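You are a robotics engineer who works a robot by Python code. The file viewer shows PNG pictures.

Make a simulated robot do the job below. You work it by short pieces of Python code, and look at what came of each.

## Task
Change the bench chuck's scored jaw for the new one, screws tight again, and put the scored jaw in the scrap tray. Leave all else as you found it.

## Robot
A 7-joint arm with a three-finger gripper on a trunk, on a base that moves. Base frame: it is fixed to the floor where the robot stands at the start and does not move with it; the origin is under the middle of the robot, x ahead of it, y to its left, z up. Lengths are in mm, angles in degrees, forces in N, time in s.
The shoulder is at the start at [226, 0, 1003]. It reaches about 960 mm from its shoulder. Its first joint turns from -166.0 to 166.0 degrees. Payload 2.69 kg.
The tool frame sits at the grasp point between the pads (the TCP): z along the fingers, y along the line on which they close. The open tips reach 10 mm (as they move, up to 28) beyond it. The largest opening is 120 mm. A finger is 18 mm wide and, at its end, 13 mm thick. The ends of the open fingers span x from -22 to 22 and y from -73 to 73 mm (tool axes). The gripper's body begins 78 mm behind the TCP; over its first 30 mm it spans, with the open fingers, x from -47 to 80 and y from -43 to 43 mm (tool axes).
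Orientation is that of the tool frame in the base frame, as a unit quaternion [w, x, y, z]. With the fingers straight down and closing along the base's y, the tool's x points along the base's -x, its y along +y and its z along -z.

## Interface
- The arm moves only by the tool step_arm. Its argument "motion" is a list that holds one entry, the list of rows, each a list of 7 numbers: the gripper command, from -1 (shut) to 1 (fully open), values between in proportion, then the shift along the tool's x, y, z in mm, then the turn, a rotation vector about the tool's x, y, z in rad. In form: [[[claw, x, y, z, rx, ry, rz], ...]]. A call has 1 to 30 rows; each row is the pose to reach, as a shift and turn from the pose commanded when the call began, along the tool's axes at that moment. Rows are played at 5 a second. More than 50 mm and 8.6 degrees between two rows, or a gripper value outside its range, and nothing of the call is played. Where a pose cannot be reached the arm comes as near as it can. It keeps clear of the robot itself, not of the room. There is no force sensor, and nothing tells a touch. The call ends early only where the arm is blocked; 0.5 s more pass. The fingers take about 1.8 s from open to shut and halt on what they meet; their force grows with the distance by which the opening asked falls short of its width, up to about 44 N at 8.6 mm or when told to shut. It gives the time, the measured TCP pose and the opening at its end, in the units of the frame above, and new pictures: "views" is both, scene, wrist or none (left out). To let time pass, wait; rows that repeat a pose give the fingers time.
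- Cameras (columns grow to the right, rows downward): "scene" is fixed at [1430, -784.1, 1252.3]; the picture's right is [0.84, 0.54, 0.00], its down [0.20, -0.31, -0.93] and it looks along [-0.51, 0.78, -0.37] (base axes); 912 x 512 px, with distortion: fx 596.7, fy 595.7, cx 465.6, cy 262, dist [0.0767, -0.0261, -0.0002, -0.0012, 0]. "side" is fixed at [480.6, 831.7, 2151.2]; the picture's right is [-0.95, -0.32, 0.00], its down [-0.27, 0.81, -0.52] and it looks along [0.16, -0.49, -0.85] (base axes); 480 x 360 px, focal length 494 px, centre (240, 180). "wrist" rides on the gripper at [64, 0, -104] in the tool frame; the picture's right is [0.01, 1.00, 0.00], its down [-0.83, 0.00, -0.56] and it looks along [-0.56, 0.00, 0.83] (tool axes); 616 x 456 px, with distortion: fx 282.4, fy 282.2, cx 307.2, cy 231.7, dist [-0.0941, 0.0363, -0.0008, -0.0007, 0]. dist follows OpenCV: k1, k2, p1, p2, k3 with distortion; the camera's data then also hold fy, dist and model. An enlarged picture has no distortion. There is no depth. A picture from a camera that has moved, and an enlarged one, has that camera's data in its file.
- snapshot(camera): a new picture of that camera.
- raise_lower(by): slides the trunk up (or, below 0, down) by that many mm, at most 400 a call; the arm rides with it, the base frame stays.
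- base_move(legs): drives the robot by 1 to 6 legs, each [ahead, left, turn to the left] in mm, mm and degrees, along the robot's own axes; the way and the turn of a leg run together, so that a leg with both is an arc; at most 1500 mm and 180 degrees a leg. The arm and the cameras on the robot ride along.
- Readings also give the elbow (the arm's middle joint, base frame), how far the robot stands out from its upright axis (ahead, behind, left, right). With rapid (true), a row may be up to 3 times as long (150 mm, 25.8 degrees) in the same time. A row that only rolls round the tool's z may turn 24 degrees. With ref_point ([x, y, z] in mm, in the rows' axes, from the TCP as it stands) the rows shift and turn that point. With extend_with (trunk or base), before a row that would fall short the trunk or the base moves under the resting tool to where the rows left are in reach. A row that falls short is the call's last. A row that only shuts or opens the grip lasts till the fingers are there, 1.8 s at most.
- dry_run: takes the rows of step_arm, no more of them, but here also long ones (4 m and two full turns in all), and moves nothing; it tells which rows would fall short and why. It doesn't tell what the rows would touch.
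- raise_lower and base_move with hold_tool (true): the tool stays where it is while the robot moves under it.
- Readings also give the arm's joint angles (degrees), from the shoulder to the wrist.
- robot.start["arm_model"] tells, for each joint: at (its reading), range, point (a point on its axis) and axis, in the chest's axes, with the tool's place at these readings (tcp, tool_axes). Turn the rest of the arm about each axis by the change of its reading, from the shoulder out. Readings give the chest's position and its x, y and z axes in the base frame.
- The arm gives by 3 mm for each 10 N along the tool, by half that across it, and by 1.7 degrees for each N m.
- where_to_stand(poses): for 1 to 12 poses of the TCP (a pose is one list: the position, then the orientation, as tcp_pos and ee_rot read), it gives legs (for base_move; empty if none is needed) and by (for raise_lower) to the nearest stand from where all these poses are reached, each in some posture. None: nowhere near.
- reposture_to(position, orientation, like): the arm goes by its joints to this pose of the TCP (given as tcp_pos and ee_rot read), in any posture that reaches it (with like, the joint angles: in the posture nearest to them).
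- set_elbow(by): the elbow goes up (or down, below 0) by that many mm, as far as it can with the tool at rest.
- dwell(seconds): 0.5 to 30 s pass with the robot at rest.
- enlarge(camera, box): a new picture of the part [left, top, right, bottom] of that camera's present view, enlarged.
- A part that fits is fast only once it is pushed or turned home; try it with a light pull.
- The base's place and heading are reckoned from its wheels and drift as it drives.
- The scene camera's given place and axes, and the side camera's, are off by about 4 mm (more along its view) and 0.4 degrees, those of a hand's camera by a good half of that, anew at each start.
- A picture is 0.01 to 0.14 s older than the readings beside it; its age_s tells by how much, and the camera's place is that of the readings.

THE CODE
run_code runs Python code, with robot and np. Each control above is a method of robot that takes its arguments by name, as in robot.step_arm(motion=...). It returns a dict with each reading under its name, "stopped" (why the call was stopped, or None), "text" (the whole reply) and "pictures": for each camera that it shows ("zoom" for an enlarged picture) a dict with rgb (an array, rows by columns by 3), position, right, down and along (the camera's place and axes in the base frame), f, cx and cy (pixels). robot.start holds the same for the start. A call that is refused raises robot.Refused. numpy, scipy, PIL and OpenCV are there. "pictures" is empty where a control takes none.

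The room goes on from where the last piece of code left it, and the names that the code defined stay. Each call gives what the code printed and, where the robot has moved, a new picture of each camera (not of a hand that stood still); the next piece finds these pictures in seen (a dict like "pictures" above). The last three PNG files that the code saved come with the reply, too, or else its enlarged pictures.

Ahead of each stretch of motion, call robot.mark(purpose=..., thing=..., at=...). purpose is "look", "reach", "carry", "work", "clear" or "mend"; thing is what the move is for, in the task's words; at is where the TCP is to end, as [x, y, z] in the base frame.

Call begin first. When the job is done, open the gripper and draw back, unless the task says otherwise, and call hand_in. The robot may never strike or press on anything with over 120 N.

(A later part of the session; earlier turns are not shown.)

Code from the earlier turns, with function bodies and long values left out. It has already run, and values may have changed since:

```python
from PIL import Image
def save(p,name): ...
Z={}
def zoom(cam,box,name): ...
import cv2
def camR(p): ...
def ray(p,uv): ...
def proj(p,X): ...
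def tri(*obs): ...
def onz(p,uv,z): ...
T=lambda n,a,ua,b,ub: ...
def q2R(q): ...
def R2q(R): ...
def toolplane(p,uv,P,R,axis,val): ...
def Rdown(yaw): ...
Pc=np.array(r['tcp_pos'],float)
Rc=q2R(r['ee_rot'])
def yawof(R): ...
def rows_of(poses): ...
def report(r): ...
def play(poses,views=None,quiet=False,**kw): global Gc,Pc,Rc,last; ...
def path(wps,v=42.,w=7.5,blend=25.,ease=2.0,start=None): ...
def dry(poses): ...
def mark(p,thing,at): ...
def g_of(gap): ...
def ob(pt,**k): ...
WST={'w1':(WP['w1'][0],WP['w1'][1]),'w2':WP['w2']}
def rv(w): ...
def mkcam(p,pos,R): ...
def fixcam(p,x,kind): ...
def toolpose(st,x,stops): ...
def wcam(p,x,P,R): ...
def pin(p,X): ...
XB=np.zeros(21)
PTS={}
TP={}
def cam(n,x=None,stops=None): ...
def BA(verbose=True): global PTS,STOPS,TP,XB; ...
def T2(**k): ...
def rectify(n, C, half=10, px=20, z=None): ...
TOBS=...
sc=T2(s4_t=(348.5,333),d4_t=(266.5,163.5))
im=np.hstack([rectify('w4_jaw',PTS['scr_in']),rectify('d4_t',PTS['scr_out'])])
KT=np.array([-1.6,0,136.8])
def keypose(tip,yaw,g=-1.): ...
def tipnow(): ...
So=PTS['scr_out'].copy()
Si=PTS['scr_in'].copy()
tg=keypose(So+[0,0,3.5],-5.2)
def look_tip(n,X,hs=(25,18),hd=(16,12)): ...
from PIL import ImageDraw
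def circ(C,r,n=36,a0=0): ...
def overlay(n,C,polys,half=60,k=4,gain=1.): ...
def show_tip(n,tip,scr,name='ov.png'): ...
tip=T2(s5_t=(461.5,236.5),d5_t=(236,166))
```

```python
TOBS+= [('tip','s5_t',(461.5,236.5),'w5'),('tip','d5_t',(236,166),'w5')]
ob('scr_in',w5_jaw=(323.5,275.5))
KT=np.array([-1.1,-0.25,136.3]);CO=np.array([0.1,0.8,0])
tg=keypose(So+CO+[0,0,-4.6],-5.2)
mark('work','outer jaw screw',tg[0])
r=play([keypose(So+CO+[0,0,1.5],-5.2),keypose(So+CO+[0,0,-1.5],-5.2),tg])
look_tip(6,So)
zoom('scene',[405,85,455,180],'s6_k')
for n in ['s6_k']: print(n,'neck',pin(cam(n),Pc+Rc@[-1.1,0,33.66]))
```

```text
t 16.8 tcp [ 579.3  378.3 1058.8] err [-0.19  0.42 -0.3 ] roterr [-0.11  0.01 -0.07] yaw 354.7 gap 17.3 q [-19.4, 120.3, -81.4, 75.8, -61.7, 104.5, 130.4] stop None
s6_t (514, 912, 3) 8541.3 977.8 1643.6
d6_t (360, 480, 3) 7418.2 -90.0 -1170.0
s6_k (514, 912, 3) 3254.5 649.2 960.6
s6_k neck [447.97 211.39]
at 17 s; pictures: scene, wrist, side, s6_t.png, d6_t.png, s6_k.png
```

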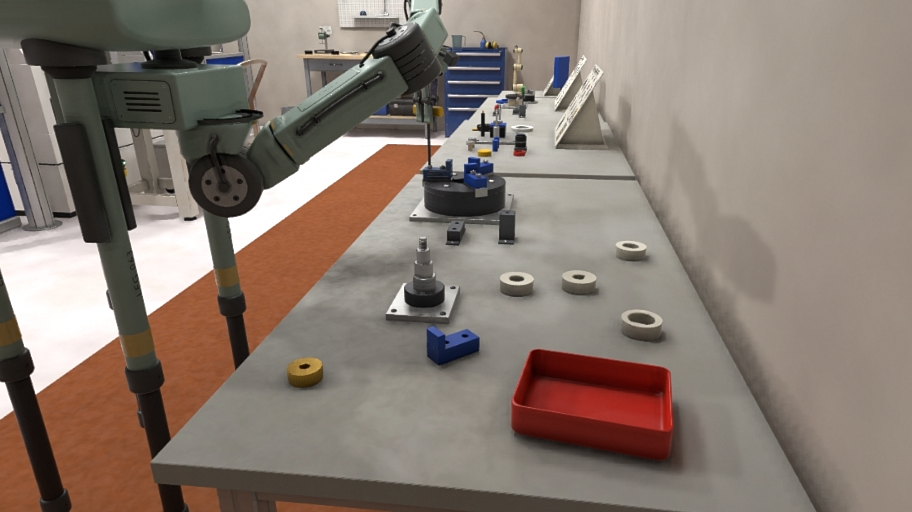

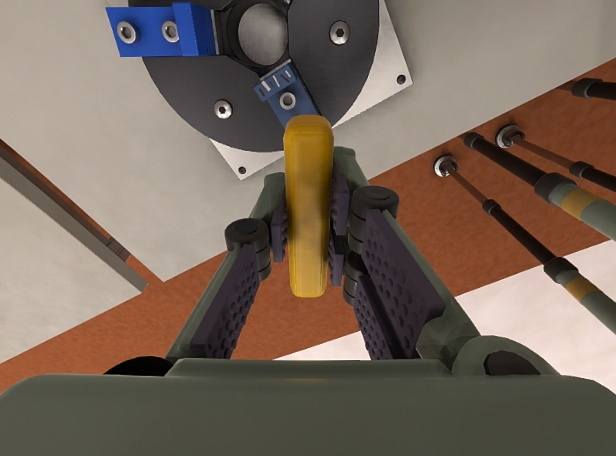

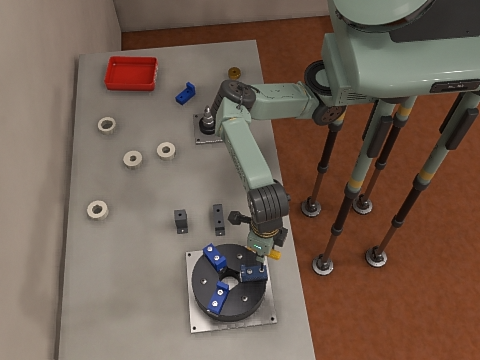

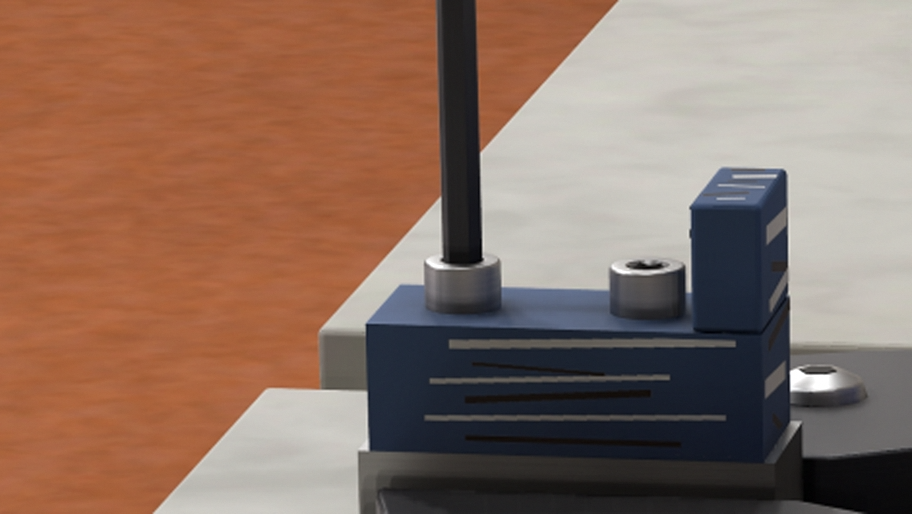

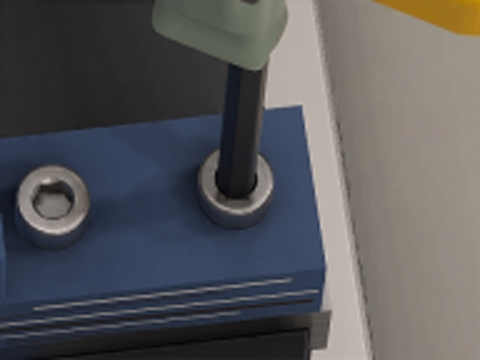

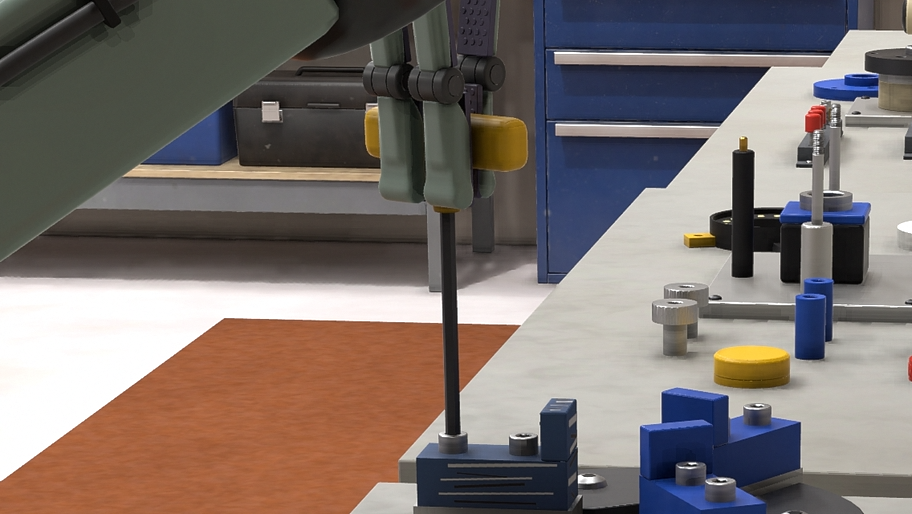

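```python
zoom('wrist',[270,105,350,305],'w6_h')
yaw=-5.2
ps=[keypose(So+CO+[0,0,-4.6],yaw+a) for a in [4,10,16,22,29,36,44,52,60]]
r=play(ps);yaw+=60
look_tip(7,So)
zoom('wrist',[270,105,350,305],'w7_h')
Image.fromarray(np.hstack([Z['w6_h']['rgb'][:,200:420],Z['w7_h']['rgb'][:,200:420]])).save('h.png')
```

```text
w6_h (456, 616, 3) 633.0 301.4 289.6
t 19.0 tcp [ 579.1  378.8 1059. ] err [-0.15 -0.18 -0.1 ] roterr [-0.15  0.05  0.12] yaw 54.9 gap 17.3 q [-20.8, 114.5, -74.5, 75.9, -68.7, 109.7, 72.8] stop None
s7_t (514, 912, 3) 8541.3 977.8 1643.6
d7_t (360, 480, 3) 7418.2 -90.0 -1170.0
w7_h (456, 616, 3) 633.0 301.4 289.6
at 19 s; pictures: scene, wrist, side, d7_t.png, w7_h.png, h.png
```

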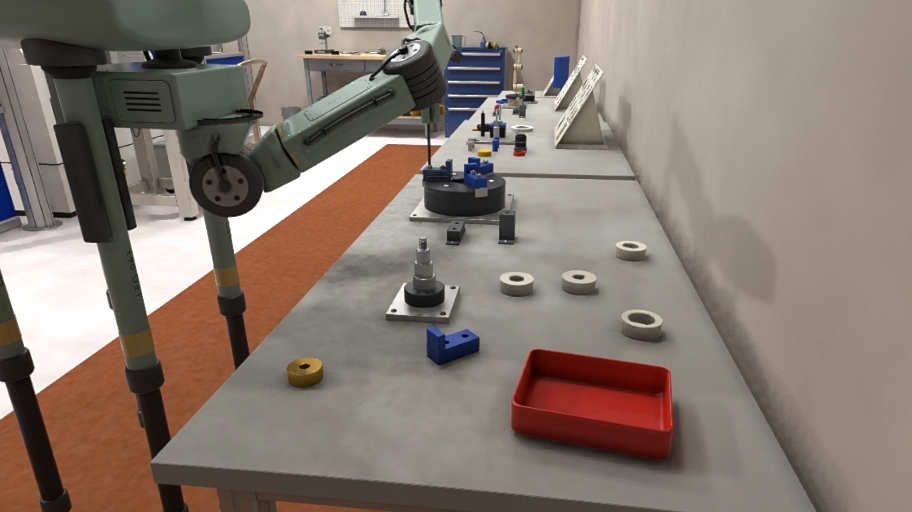

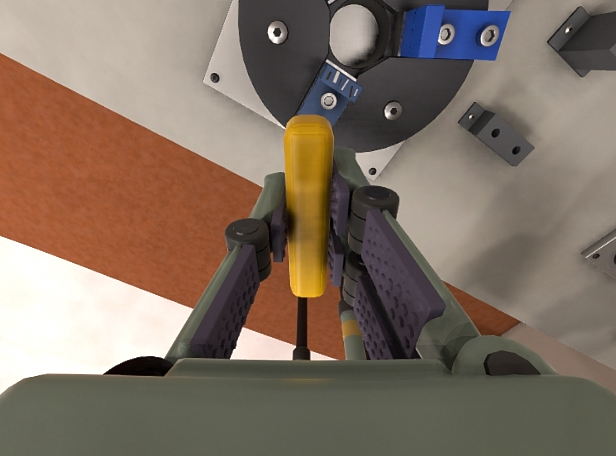

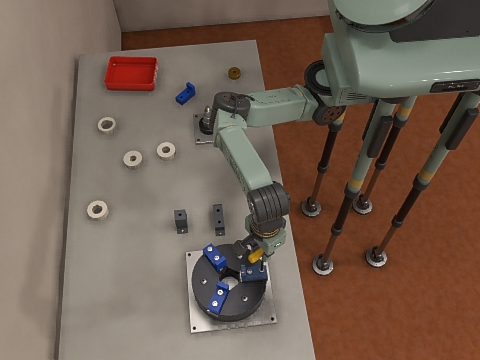

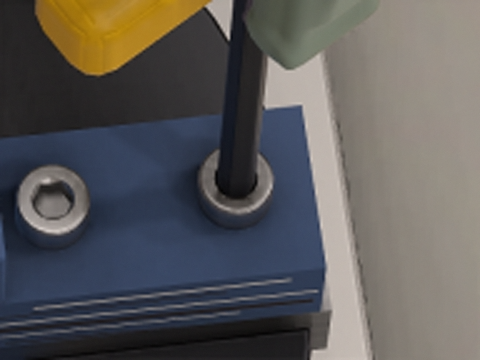

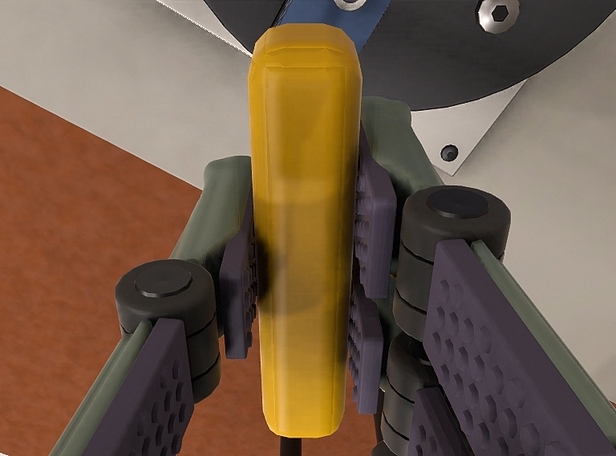

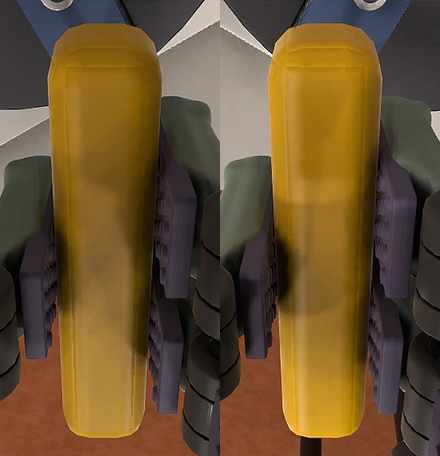

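```python
def prof(total,step=22.,e=1.5):
    tot=abs(total)/step;M=int(np.ceil(tot+e));vv=1/(M-e)
    f=lambda x: vv*x*x/(2*e) if x<e else (1-vv*(M-x)**2/(2*e) if x>M-e else vv*(x-e/2))
    return [f(k) for k in range(1,M+1)]
ps=[keypose(So+CO+[0,0,-4.6+0.8*s],yaw+228*s) for s in prof(228)]
try:
    r=play(ps);yaw+=228
except robot.Refused as e: print('refused',e)
look_tip(8,So)
```

```text
t 21.7 tcp [ 578.1  377.8 1059.3] err [-0.32  0.7  -0.6 ] roterr [ 0.11 -0.23 -0.05] yaw 282.8 gap 17.3 q [-21.9, 111.1, -70.2, 76.4, -72.8, 113.1, -153.3] stop None
s8_t (514, 912, 3) 8541.3 977.8 1643.6
d8_t (360, 480, 3) 7418.2 -90.0 -1170.0
at 22 s; pictures: scene, wrist, side, s8_t.png, d8_t.png
```

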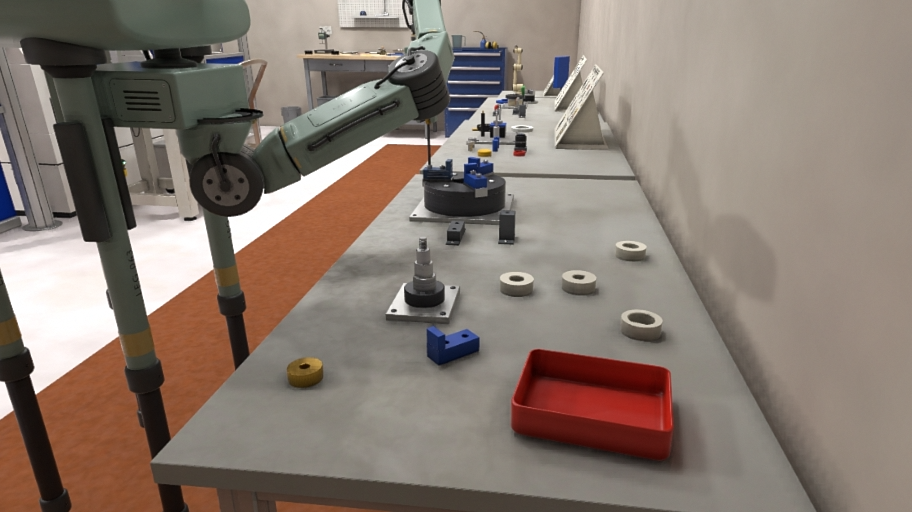

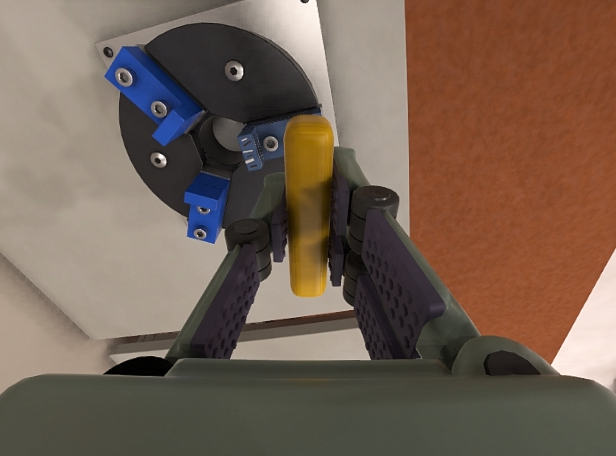

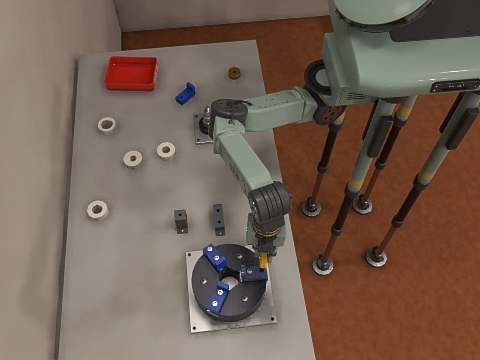

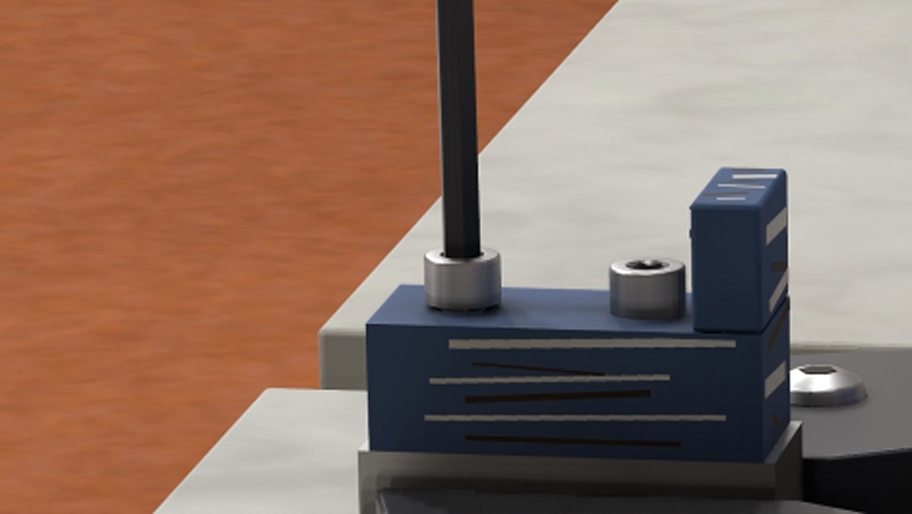

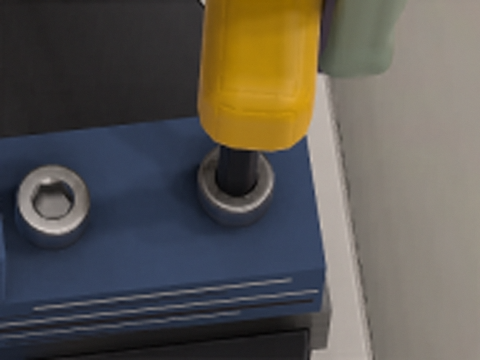

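```python
h=1.0 # rise of the screw
def rollback(Sx,h,yaw,by,clear=3.0):
    ps=[keypose(Sx+CO+[0,0,h-1],yaw-1.5*np.sign(-by)),keypose(Sx+CO+[0,0,h+clear],yaw-2*np.sign(-by))]
    y0=yaw-2*np.sign(-by)
    ps+=[keypose(Sx+CO+[0,0,h+clear],y0+(yaw+by-y0)*s) for s in prof(yaw+by-y0,23.5,1.2)]
    return ps
r=play(rollback(So,h,yaw,-303));yaw-=303
look_tip(9,So)
show_tip(9,tipnow()-CO,So+[0,0,h])
print(yaw)
```

```text
t 25.5 tcp [ 580.2  377.7 1068.5] err [0.84 0.09 0.8 ] roterr [-0.15 -0.21  0.05] yaw 339.9 gap 17.3 q [-19.5, 122.1, -82.6, 74.9, -60.1, 104.3, 144.5] stop None
s9_t (514, 912, 3) 8541.3 977.8 1643.6
d9_t (360, 480, 3) 7418.2 -90.0 -1170.0
-20.19999999999999
at 26 s; pictures: scene, wrist, side, s9_t.png, d9_t.png, ov.png
```

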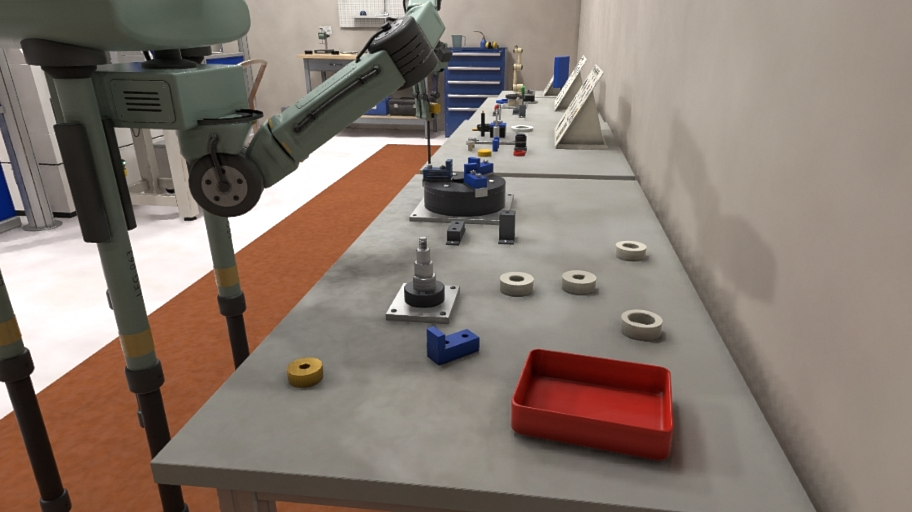

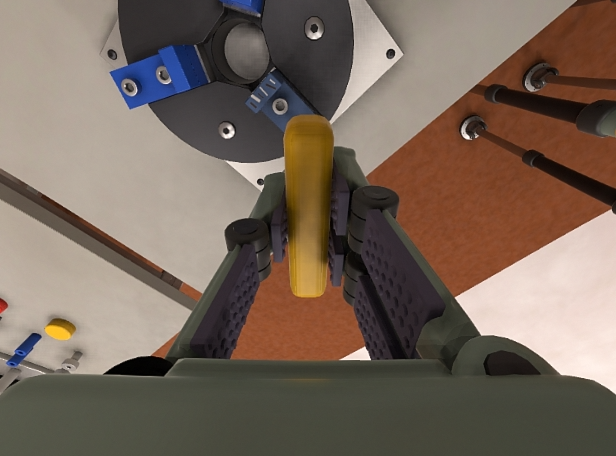

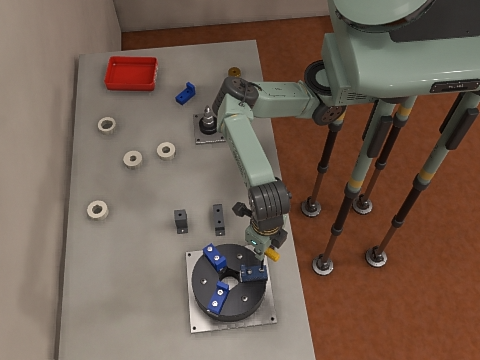

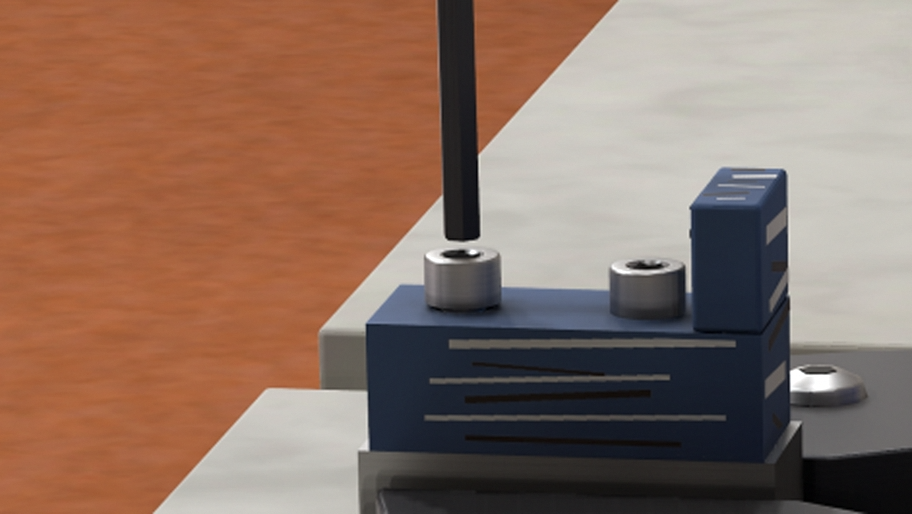

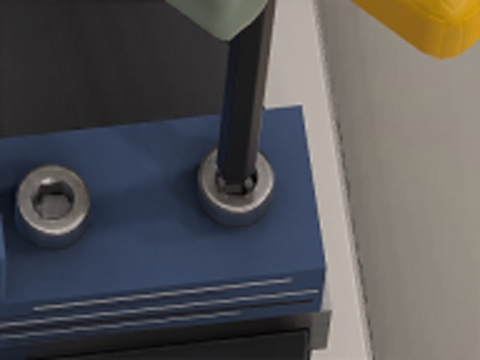

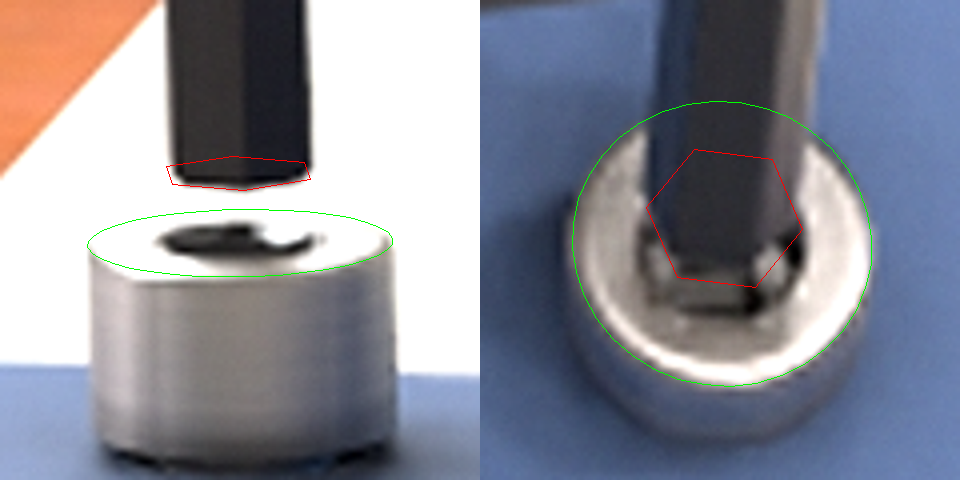

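```python
CO=np.array([0.0,1.0,0])
def gray(p): return cv2.cvtColor(np.asarray(p['rgb']),cv2.COLOR_RGB2GRAY).astype(np.float32)
SBOX=[404,147,454,183]
print(Z['s9_t']['cx'],Z['s9_t']['cy'])
def sshot(Sx):
    S=fixcam(robot.start['pictures']['scene'],XB,'s');a=proj(S,So)[0]
    return robot.enlarge(camera='scene',box=[round(a[0]-25),round(a[1]-18),round(a[0]+25),round(a[1]+18)])['pictures']['zoom']
def insert(Sx,h,yaw,depth=4.6):
    r=play([keypose(Sx+CO+[0,0,h+0.5],yaw),keypose(Sx+CO+[0,0,h-2.2],yaw),keypose(Sx+CO+[0,0,h-depth],yaw)],quiet=True)
    e=np.array(r['tcp_pos'])-Pc;print(' insert err',e);return e[2]<2.0
def stroke(Sx,h,yaw,by,dh,depth=4.6):
    r=play([keypose(Sx+CO+[0,0,h-depth+dh*s],yaw+by*s) for s in prof(by,23.5,1.3)]);return r
strip=[]
def addstrip(Sx):
    z=sshot(Sx);c=fixcam(z,XB,'s');u=pin(c,Sx).astype(int)
    im=Image.fromarray(np.asarray(z['rgb'])[u[1]-120:u[1]+70,u[0]-55:u[0]+55].copy()).resize((220,380),Image.BICUBIC)
    d=ImageDraw.Draw(im)
    for k in range(-8,20,2):
        y=(pin(c,Sx+[0,0,k])[1]-(u[1]-120))*2;d.line([(0,y),(28,y)],fill='yellow');d.text((2,y-10),str(k),fill='yellow')
    strip.append(np.asarray(im));Image.fromarray(np.hstack(strip[-6:])).save('strip.png')
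addstrip(So)
for i in range(2):
    if not insert(So,h,yaw): break
    stroke(So,h,yaw,303,1.04);yaw+=303;h+=1.04
    r=play(rollback(So,h,yaw,-303),quiet=True);yaw-=303
    addstrip(So)
print(h,yaw)
Image.open('strip.png').save('strip.png')
```

```text
977.8 1643.6
 insert err [ 0.04 -0.11 -0.2 ]
t 29.9 tcp [ 576.7  378.1 1060.9] err [-1.62  0.8  -0.24] roterr [-0.16 -0.02  0.02] yaw 282.8 gap 17.3 q [-22.2, 110.9, -69.8, 75.8, -73.0, 113.7, -153.5] stop None
 insert err [ 1.34 -0.21  0.26]
t 38.0 tcp [ 577.9  377.1 1061.8] err [-0.42 -0.2  -0.38] roterr [-0.05 -0.25 -0.14] yaw 282.7 gap 17.3 q [-22.5, 110.6, -69.1, 75.7, -73.7, 114.4, -153.2] stop None
3.08 -20.19999999999999
at 42 s; pictures: scene, wrist, side, strip.png
```

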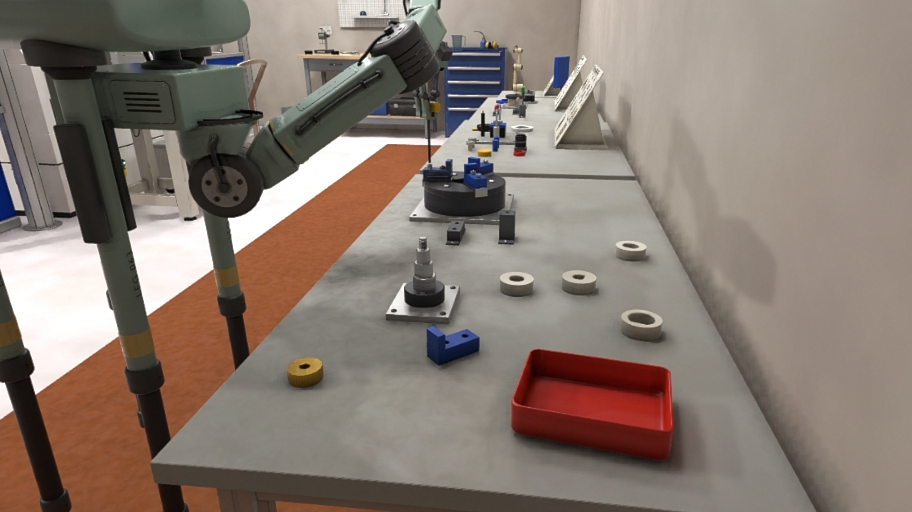

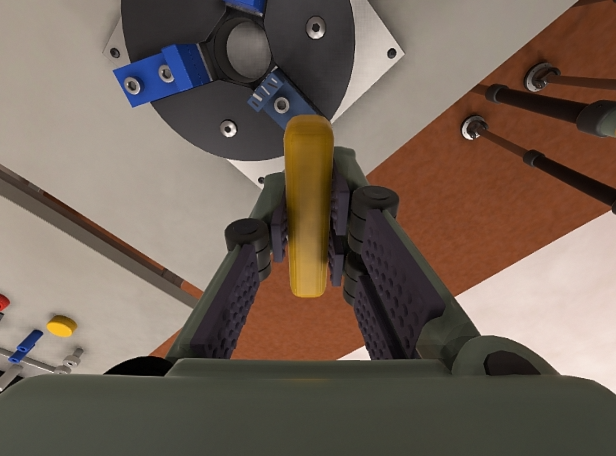

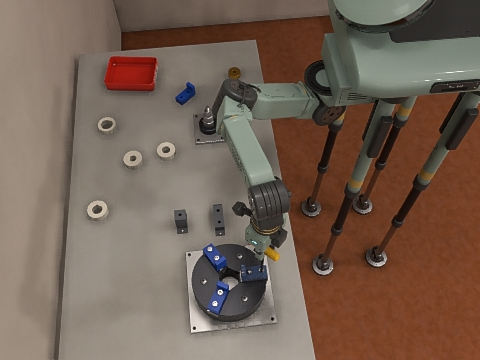

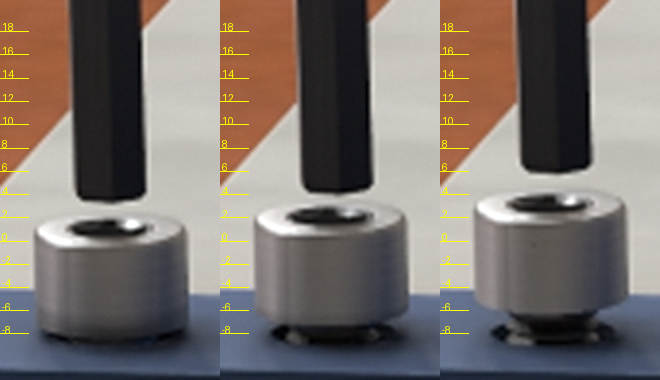

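```python
def headtemplate(Sx,h):
    z=sshot(Sx);c=fixcam(z,XB,'s');u=pin(c,Sx+[0,0,h]);g=gray(z);x0,y0=int(u[0])-36,int(u[1])-8
    return dict(T=g[y0:y0+50,x0:x0+72].copy(),off=u-[x0,y0])
def headrise(Sx,TT):
    z=sshot(Sx);c=fixcam(z,XB,'s');u=pin(c,Sx);g=gray(z)
    x0,y0=int(u[0])-50,int(u[1])-130;m=cv2.matchTemplate(g[y0:y0+200,x0:x0+100],TT['T'],cv2.TM_CCOEFF_NORMED)
    _,sc,_,(i,j)=cv2.minMaxLoc(m)
    sub=lambda a,b,c_:0.5*(a-c_)/(a-2*b+c_)
    dj=sub(*m[j-1:j+2,i]) if 0<j<m.shape[0]-1 else 0;di=sub(*m[j,i-1:i+2]) if 0<i<m.shape[1]-1 else 0
    v=np.array([x0+i+di,y0+j+dj])+TT['off'];k=(u[1]-pin(c,Sx+[0,0,10])[1])/10
    hh=(u[1]-v[1])/k
    return hh,(v[0]-pin(c,Sx+[0,0,hh])[0])/k,sc
TT=headtemplate(So,3.1)
for i in range(4):
    if not insert(So,h,yaw): break
    r=stroke(So,h,yaw,303,1.04);yaw+=303;h+=1.04
    if r['stopped']: break
    r=play(rollback(So,h,yaw,-303),quiet=True);yaw-=303
    addstrip(So);m=headrise(So,TT);print('expected',h,'measured',m)
    if abs(m[0]-h)>0.35 or abs(m[1])>0.4: break
print(h,yaw)
```

```text
insert err [-0.16 -0.11 -0.48]
t 46.2 tcp [ 578.8  378.1 1062.5] err [ 0.48  0.8  -0.72] roterr [-0.32 -0.04 -0.05] yaw 282.8 gap 17.3 q [-22.7, 110.3, -68.8, 75.5, -74.0, 114.7, -153.3] stop None
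expected 4.12 measured (np.float64(4.136651060179497), np.float64(0.037154663541389854), 0.9678900837898254)
 insert err [ 0.24  0.79 -0.12]
t 54.2 tcp [ 578.3  377.5 1063.3] err [-0.02  0.2  -0.96] roterr [ 0.    0.   -0.21] yaw 282.6 gap 17.3 q [-22.9, 109.8, -68.0, 75.4, -74.6, 115.2, -153.0] stop None
expected 5.16 measured (np.float64(5.104909453383205), np.float64(-0.1878035870158305), 0.9830284714698792)
 insert err [0.34 2.09 0.24]
t 62.0 tcp [ 578.5  377.6 1065.6] err [0.18 0.3  0.3 ] roterr [ 0.14  0.18 -0.05] yaw 282.8 gap 17.3 q [-22.7, 109.8, -67.8, 75.5, -74.5, 115.2, -153.0] stop None
expected 6.2 measured (np.float64(5.0745650460650324), np.float64(-0.3656128290721083), 0.973096489906311)
6.2 -20.19999999999999
at 66 s; pictures: scene, wrist, side, strip.png
```

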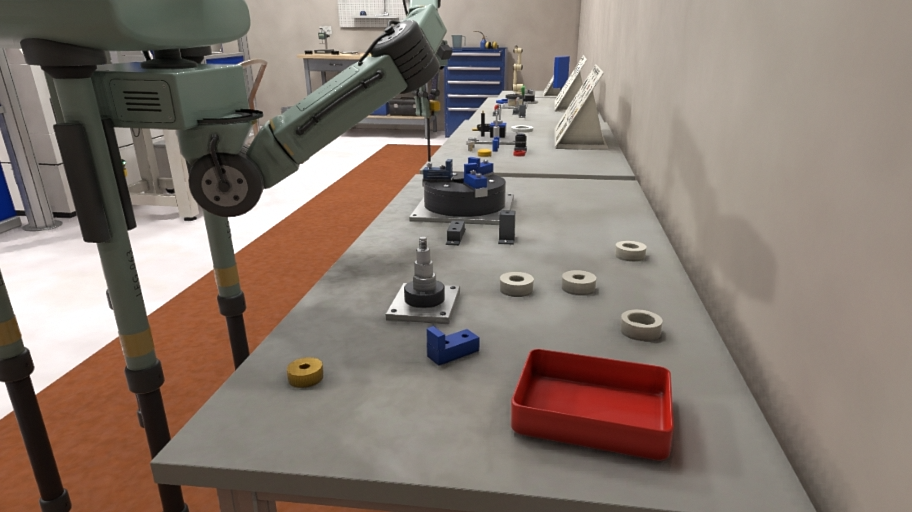

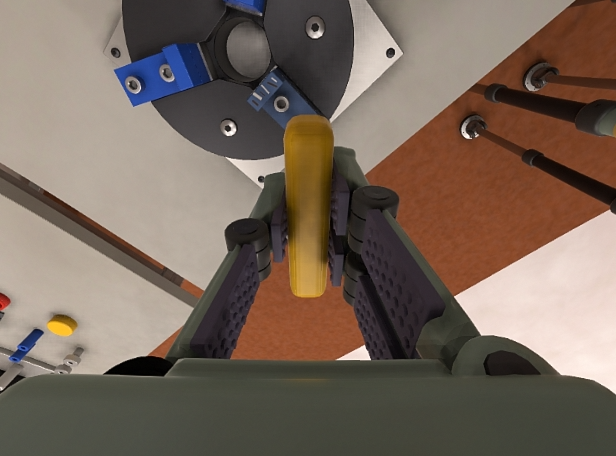

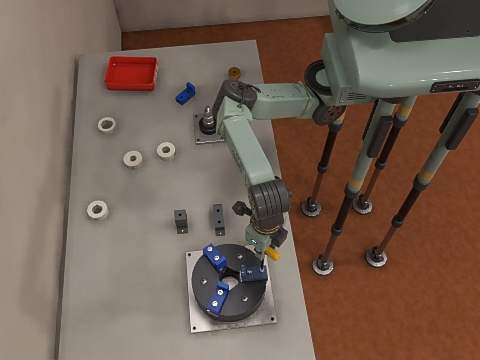

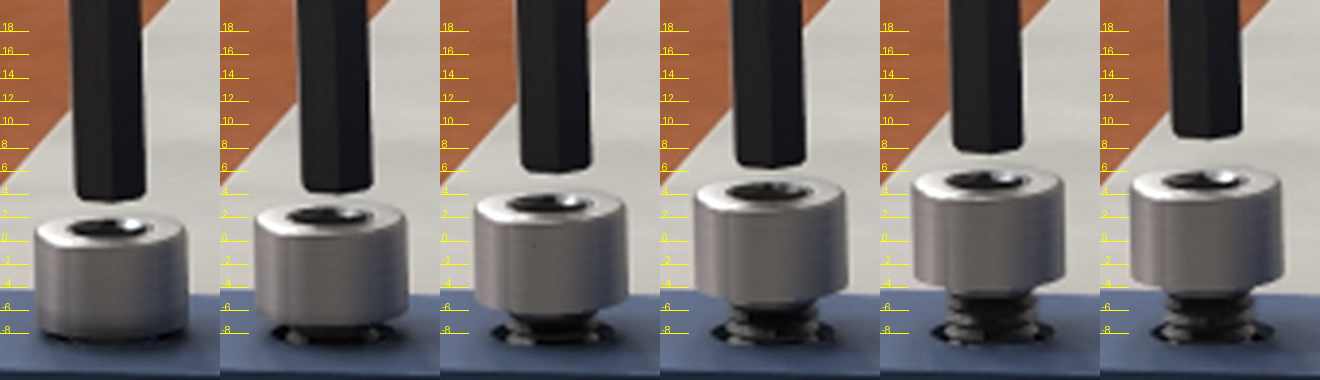

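```python
yaw=-5.2
tg=keypose(Si+CO+[0,0,3.0],yaw)
mark('carry','hex key',tg[0])
r=play(path([keypose(So*.4+Si*.6+CO+[0,0,9.5],-10),tg],v=12,blend=8,ease=1.5))
look_tip(10,Si)
show_tip(10,tipnow()-CO,Si)
```

```text
t 67.2 tcp [ 608.1  393.3 1065.7] err [-0.36  1.77 -0.97] roterr [ 0.22 -0.24  0.04] yaw 354.8 gap 17.3 q [-19.9, 117.5, -78.9, 71.1, -66.6, 108.1, 126.6] stop None
s10_t (514, 912, 3) 8541.3 792.4 1629.6
d10_t (360, 480, 3) 7418.2 90.0 -1185.0
at 67 s; pictures: scene, wrist, side, s10_t.png, d10_t.png, ov.png
```

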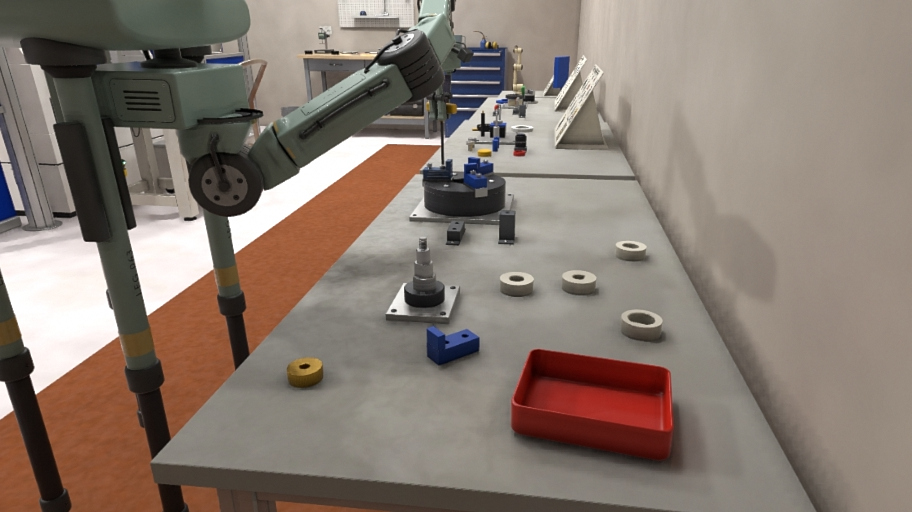

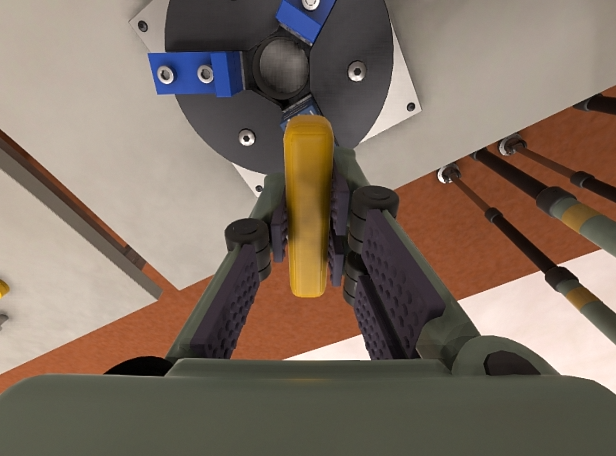

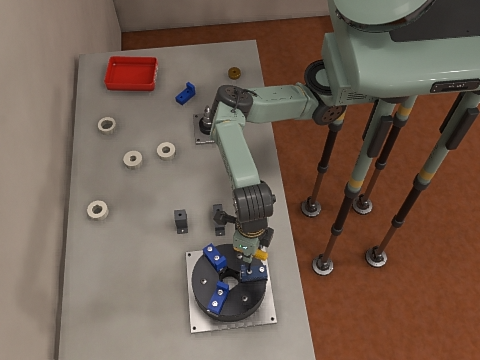

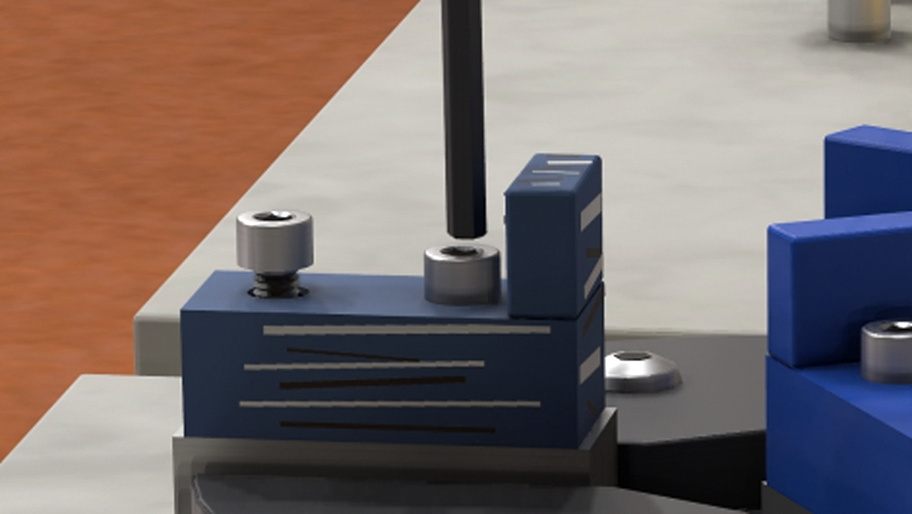

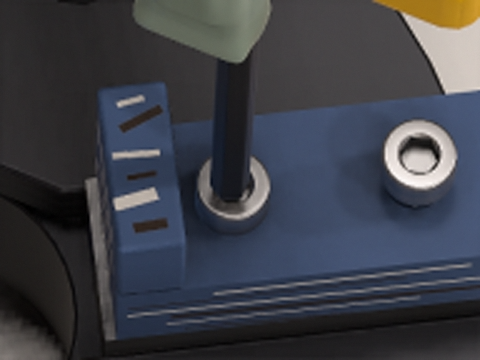

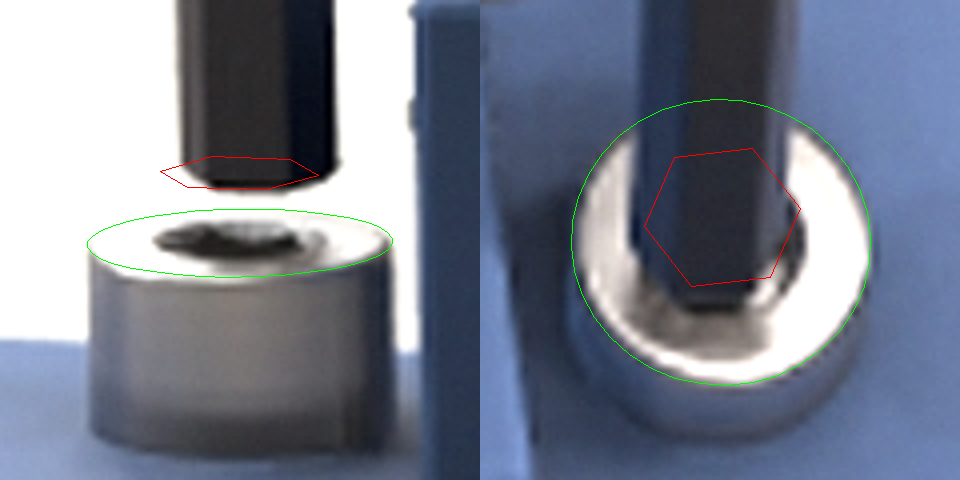

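```python
def tip_from(n,ds,dd,tip0):
    a=cam('s%s_t'%n);b=cam('d%s_t'%n)
    return tri((a,pin(a,tip0)+np.array(ds)/4),(b,pin(b,tip0)+np.array(dd)/4))
t0=tipnow()-CO
t1,e=tip_from(10,(21,4),(-11,20),t0);print(t1-t0,e)
CO_out=CO.copy()
CO=CO-0.8*np.r_[(t1-t0)[:2],0];print(CO)
h=0
mark('work','inner jaw screw',keypose(Si+CO+[0,0,-4.6],yaw)[0])
ok=insert(Si,h,yaw)
if ok:
    angs=[4,10,16,22,29,37,48,64]+[64+224*s for s in prof(224,22,1.2)]
    r=play([keypose(Si+CO+[0,0,-4.6+a/360*1.25],yaw+a) for a in angs]);yaw+=288;h=1.0
    r=play(rollback(Si,h,yaw,-303));yaw-=303
look_tip(11,Si)
show_tip(11,Si+[0,0,h+3],Si+[0,0,h]);print(headrise(Si,TT))
```

```text
[ 0.29  0.96 -0.31] [0.1 0.1]
[-0.23  0.23  0.  ]
 insert err [ 0.58  0.33 -0.77]
t 72.4 tcp [ 607.9  391.4 1059.5] err [ 0.75  1.41 -0.57] roterr [-0.05 -0.25  0.02] yaw 282.8 gap 17.3 q [-21.9, 109.5, -69.2, 72.1, -76.4, 115.1, -158.3] stop None
t 76.1 tcp [ 606.9  390.9 1066.6] err [-1.2   0.4  -1.07] roterr [0.   0.   0.05] yaw 339.9 gap 17.3 q [-19.3, 121.7, -84.3, 70.8, -61.1, 104.6, 139.6] stop None
s11_t (514, 912, 3) 8541.3 792.4 1629.6
d11_t (360, 480, 3) 7418.2 90.0 -1185.0
(np.float64(0.9789013202648309), np.float64(-0.12246945263801168), 0.9119518399238586)
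at 76 s; pictures: scene, wrist, side, s11_t.png, d11_t.png, ov.png
```

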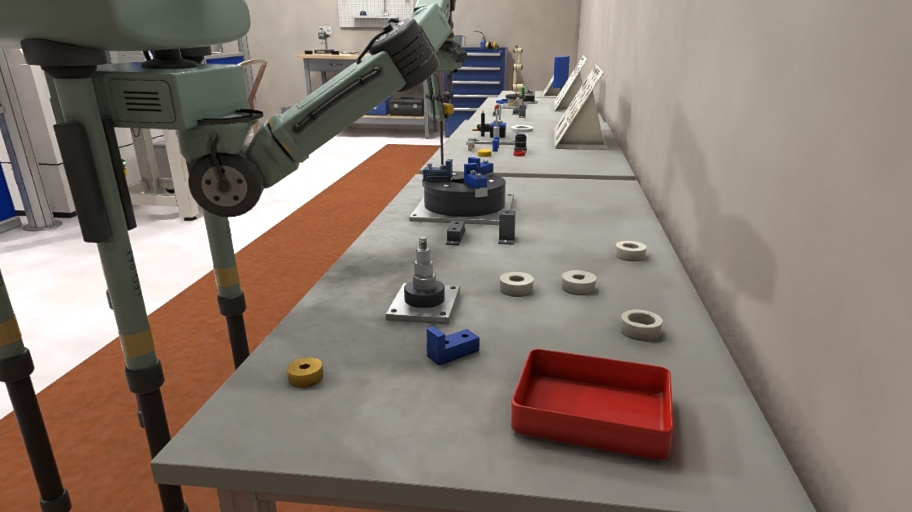

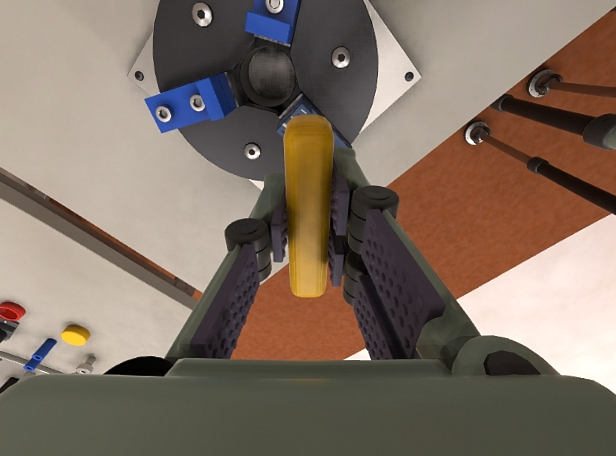

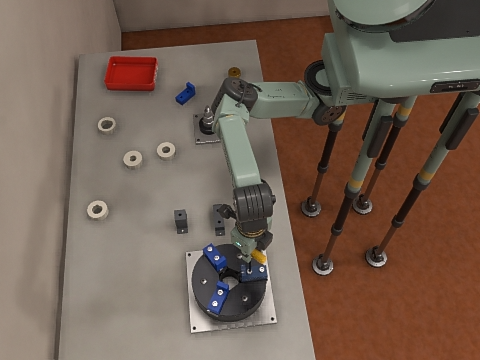

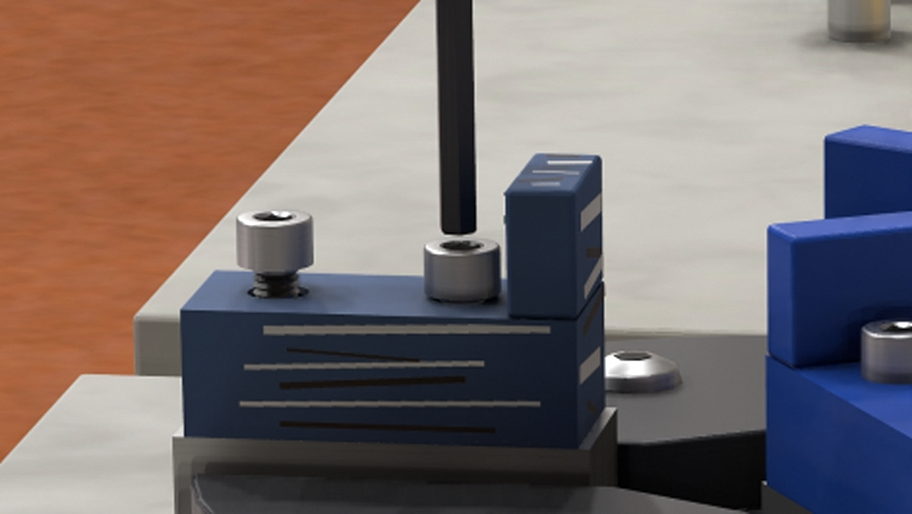

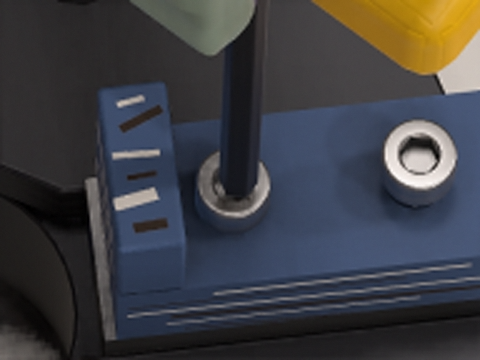

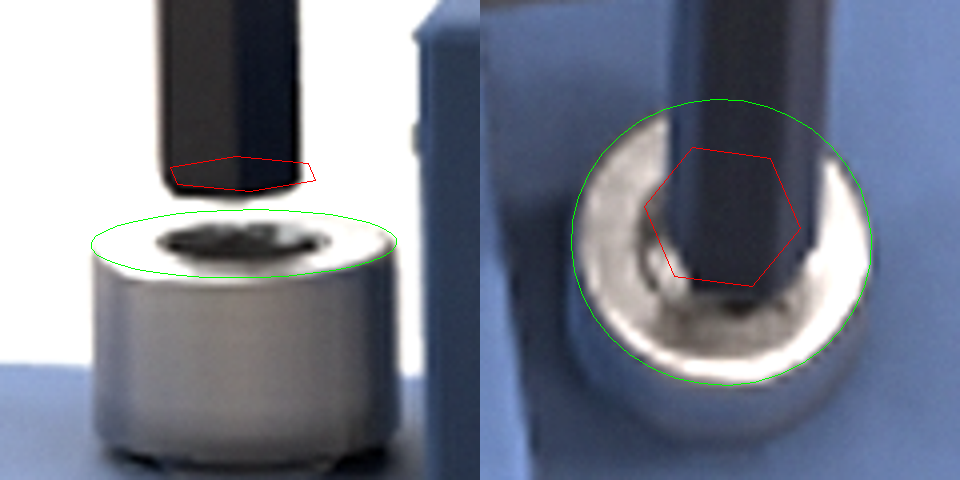

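```python
t0=Si+[0,0,h+3];t1,e=tip_from(11,(-11,9),(20,14),t0);print(t1-t0,e)
CO=CO-0.8*np.r_[(t1-t0)[:2],0];print(CO)
strip=[];addstrip(Si)
good=True
for i in range(3):
    if not insert(Si,h,yaw): good=False;break
    r=stroke(Si,h,yaw,303,1.04);yaw+=303;h+=1.04
    if r['stopped']: good=False;break
    r=play(rollback(Si,h,yaw,-303),quiet=True);yaw-=303
    addstrip(Si);m=headrise(Si,TT);print('expected',h,'measured',m)
    if abs(m[0]-h)>0.35 or abs(m[1])>0.4: good=False;break
if good and insert(Si,h,yaw):
    r=stroke(Si,h,yaw,311,1.0);yaw+=311;h+=1.0
    addstrip(Si);print(headrise(Si,TT))
print(h,yaw)
```

```text
[-0.87  0.22 -0.52] [0.12 0.12]
[0.46 0.06 0.  ]
 insert err [ 0.11  0.88 -0.77]
t 80.3 tcp [ 609.2  392.4 1060.2] err [ 1.36  2.59 -0.91] roterr [-0.25  0.05  0.11] yaw 282.9 gap 17.3 q [-21.6, 110.3, -70.2, 71.9, -75.2, 114.2, -158.8] stop None
expected 2.04 measured (np.float64(2.0056216082210327), np.float64(-0.11117701129965891), 0.9312441349029541)
 insert err [-0.49  0.78 -0.51]
t 88.7 tcp [ 608.   391.6 1062.2] err [0.16 1.79 0.05] roterr [ 0.16  0.02 -0.21] yaw 282.6 gap 17.3 q [-21.4, 110.5, -70.2, 72.1, -75.0, 114.1, -158.3] stop None
expected 3.08 measured (np.float64(3.0293451822698634), np.float64(-0.07463322547283813), 0.9309837818145752)
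 insert err [ 0.01  1.18 -0.75]
t 97.0 tcp [ 607.5  390.4 1062.9] err [-0.34  0.59 -0.29] roterr [ 0.25 -0.05  0.02] yaw 282.8 gap 17.3 q [-21.4, 110.1, -69.6, 72.4, -75.5, 114.3, -158.5] stop None
expected 4.12 measured (np.float64(4.129553068090914), np.float64(-0.05152720823660578), 0.9306327700614929)
 insert err [ 0.41  0.78 -1.49]
t 105.0 tcp [ 608.1  390.7 1064.4] err [0.1  0.88 0.21] roterr [-0.16 -0.03  0.14] yaw 290.9 gap 17.3 q [-22.1, 110.0, -69.2, 71.4, -76.1, 115.3, -166.6] stop None
(np.float64(4.904638451003517), np.float64(-0.09273069893080046), 0.6925144195556641)
5.12 290.8
at 105 s; pictures: scene, wrist, side, strip.png
```

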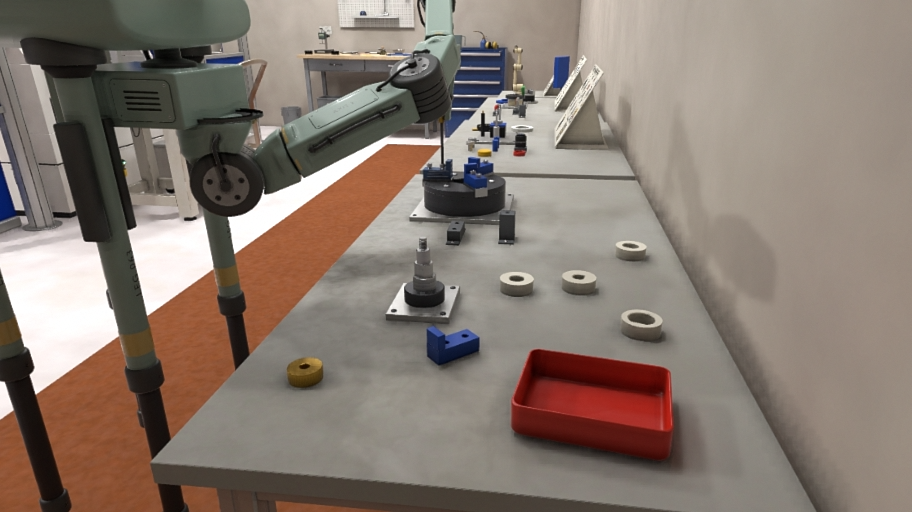

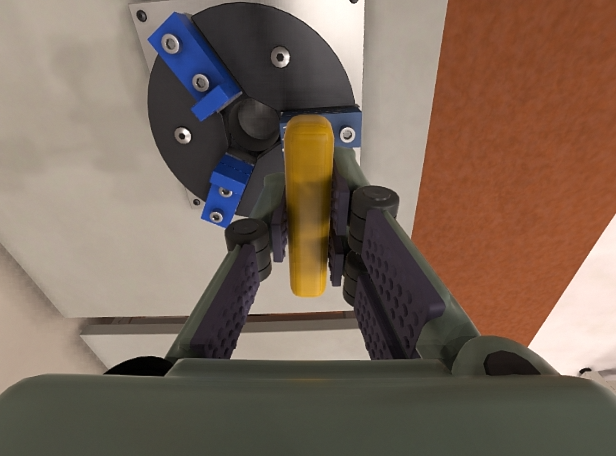

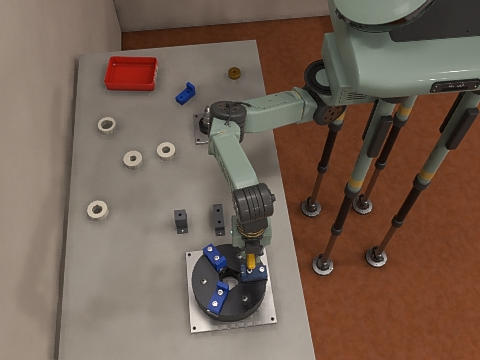

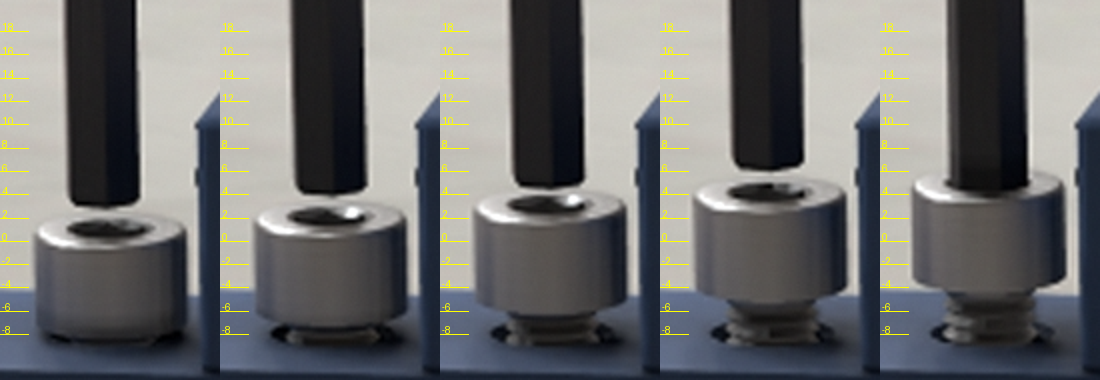

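```python
look_tip(12,(Si+So)/2+[0,0,5],hs=(18,12))
pol=[]
for X in (So,Si): pol+=[(circ(X+[0,0,5.0],6.5),'lime'),(circ(X+[0,0,-3.0],6.5),'red')]
Image.fromarray(np.hstack([overlay('s12_t',So+[0,0,1],pol,half=75,k=4),overlay('s12_t',Si+[0,0,1],pol,half=75,k=4)])).save('ov.png')
a=cv2.cvtColor(strip[-2],cv2.COLOR_RGB2GRAY).astype(np.float32);b=cv2.cvtColor(strip[-1],cv2.COLOR_RGB2GRAY).astype(np.float32)
m=cv2.matchTemplate(b[220:330,25:195],a[250:315,32:188],cv2.TM_CCOEFF_NORMED);print(cv2.minMaxLoc(m), 'zero at (7,30); 11.66 px/mm')
zoom('wrist',[300,95,380,160],'w12_jaw')
```

```text
s12_t (514, 912, 3) 9438.2 922.8 1821.3
d12_t (360, 480, 3) 7418.2 0.0 -1170.0
(0.05816119164228439, 0.8926156163215637, (14, 45), (4, 21)) zero at (7,30); 11.66 px/mm
w12_jaw (456, 616, 3) 1884.4 82.8 936.6
at 105 s; pictures: d12_t.png, ov.png, w12_jaw.png
```

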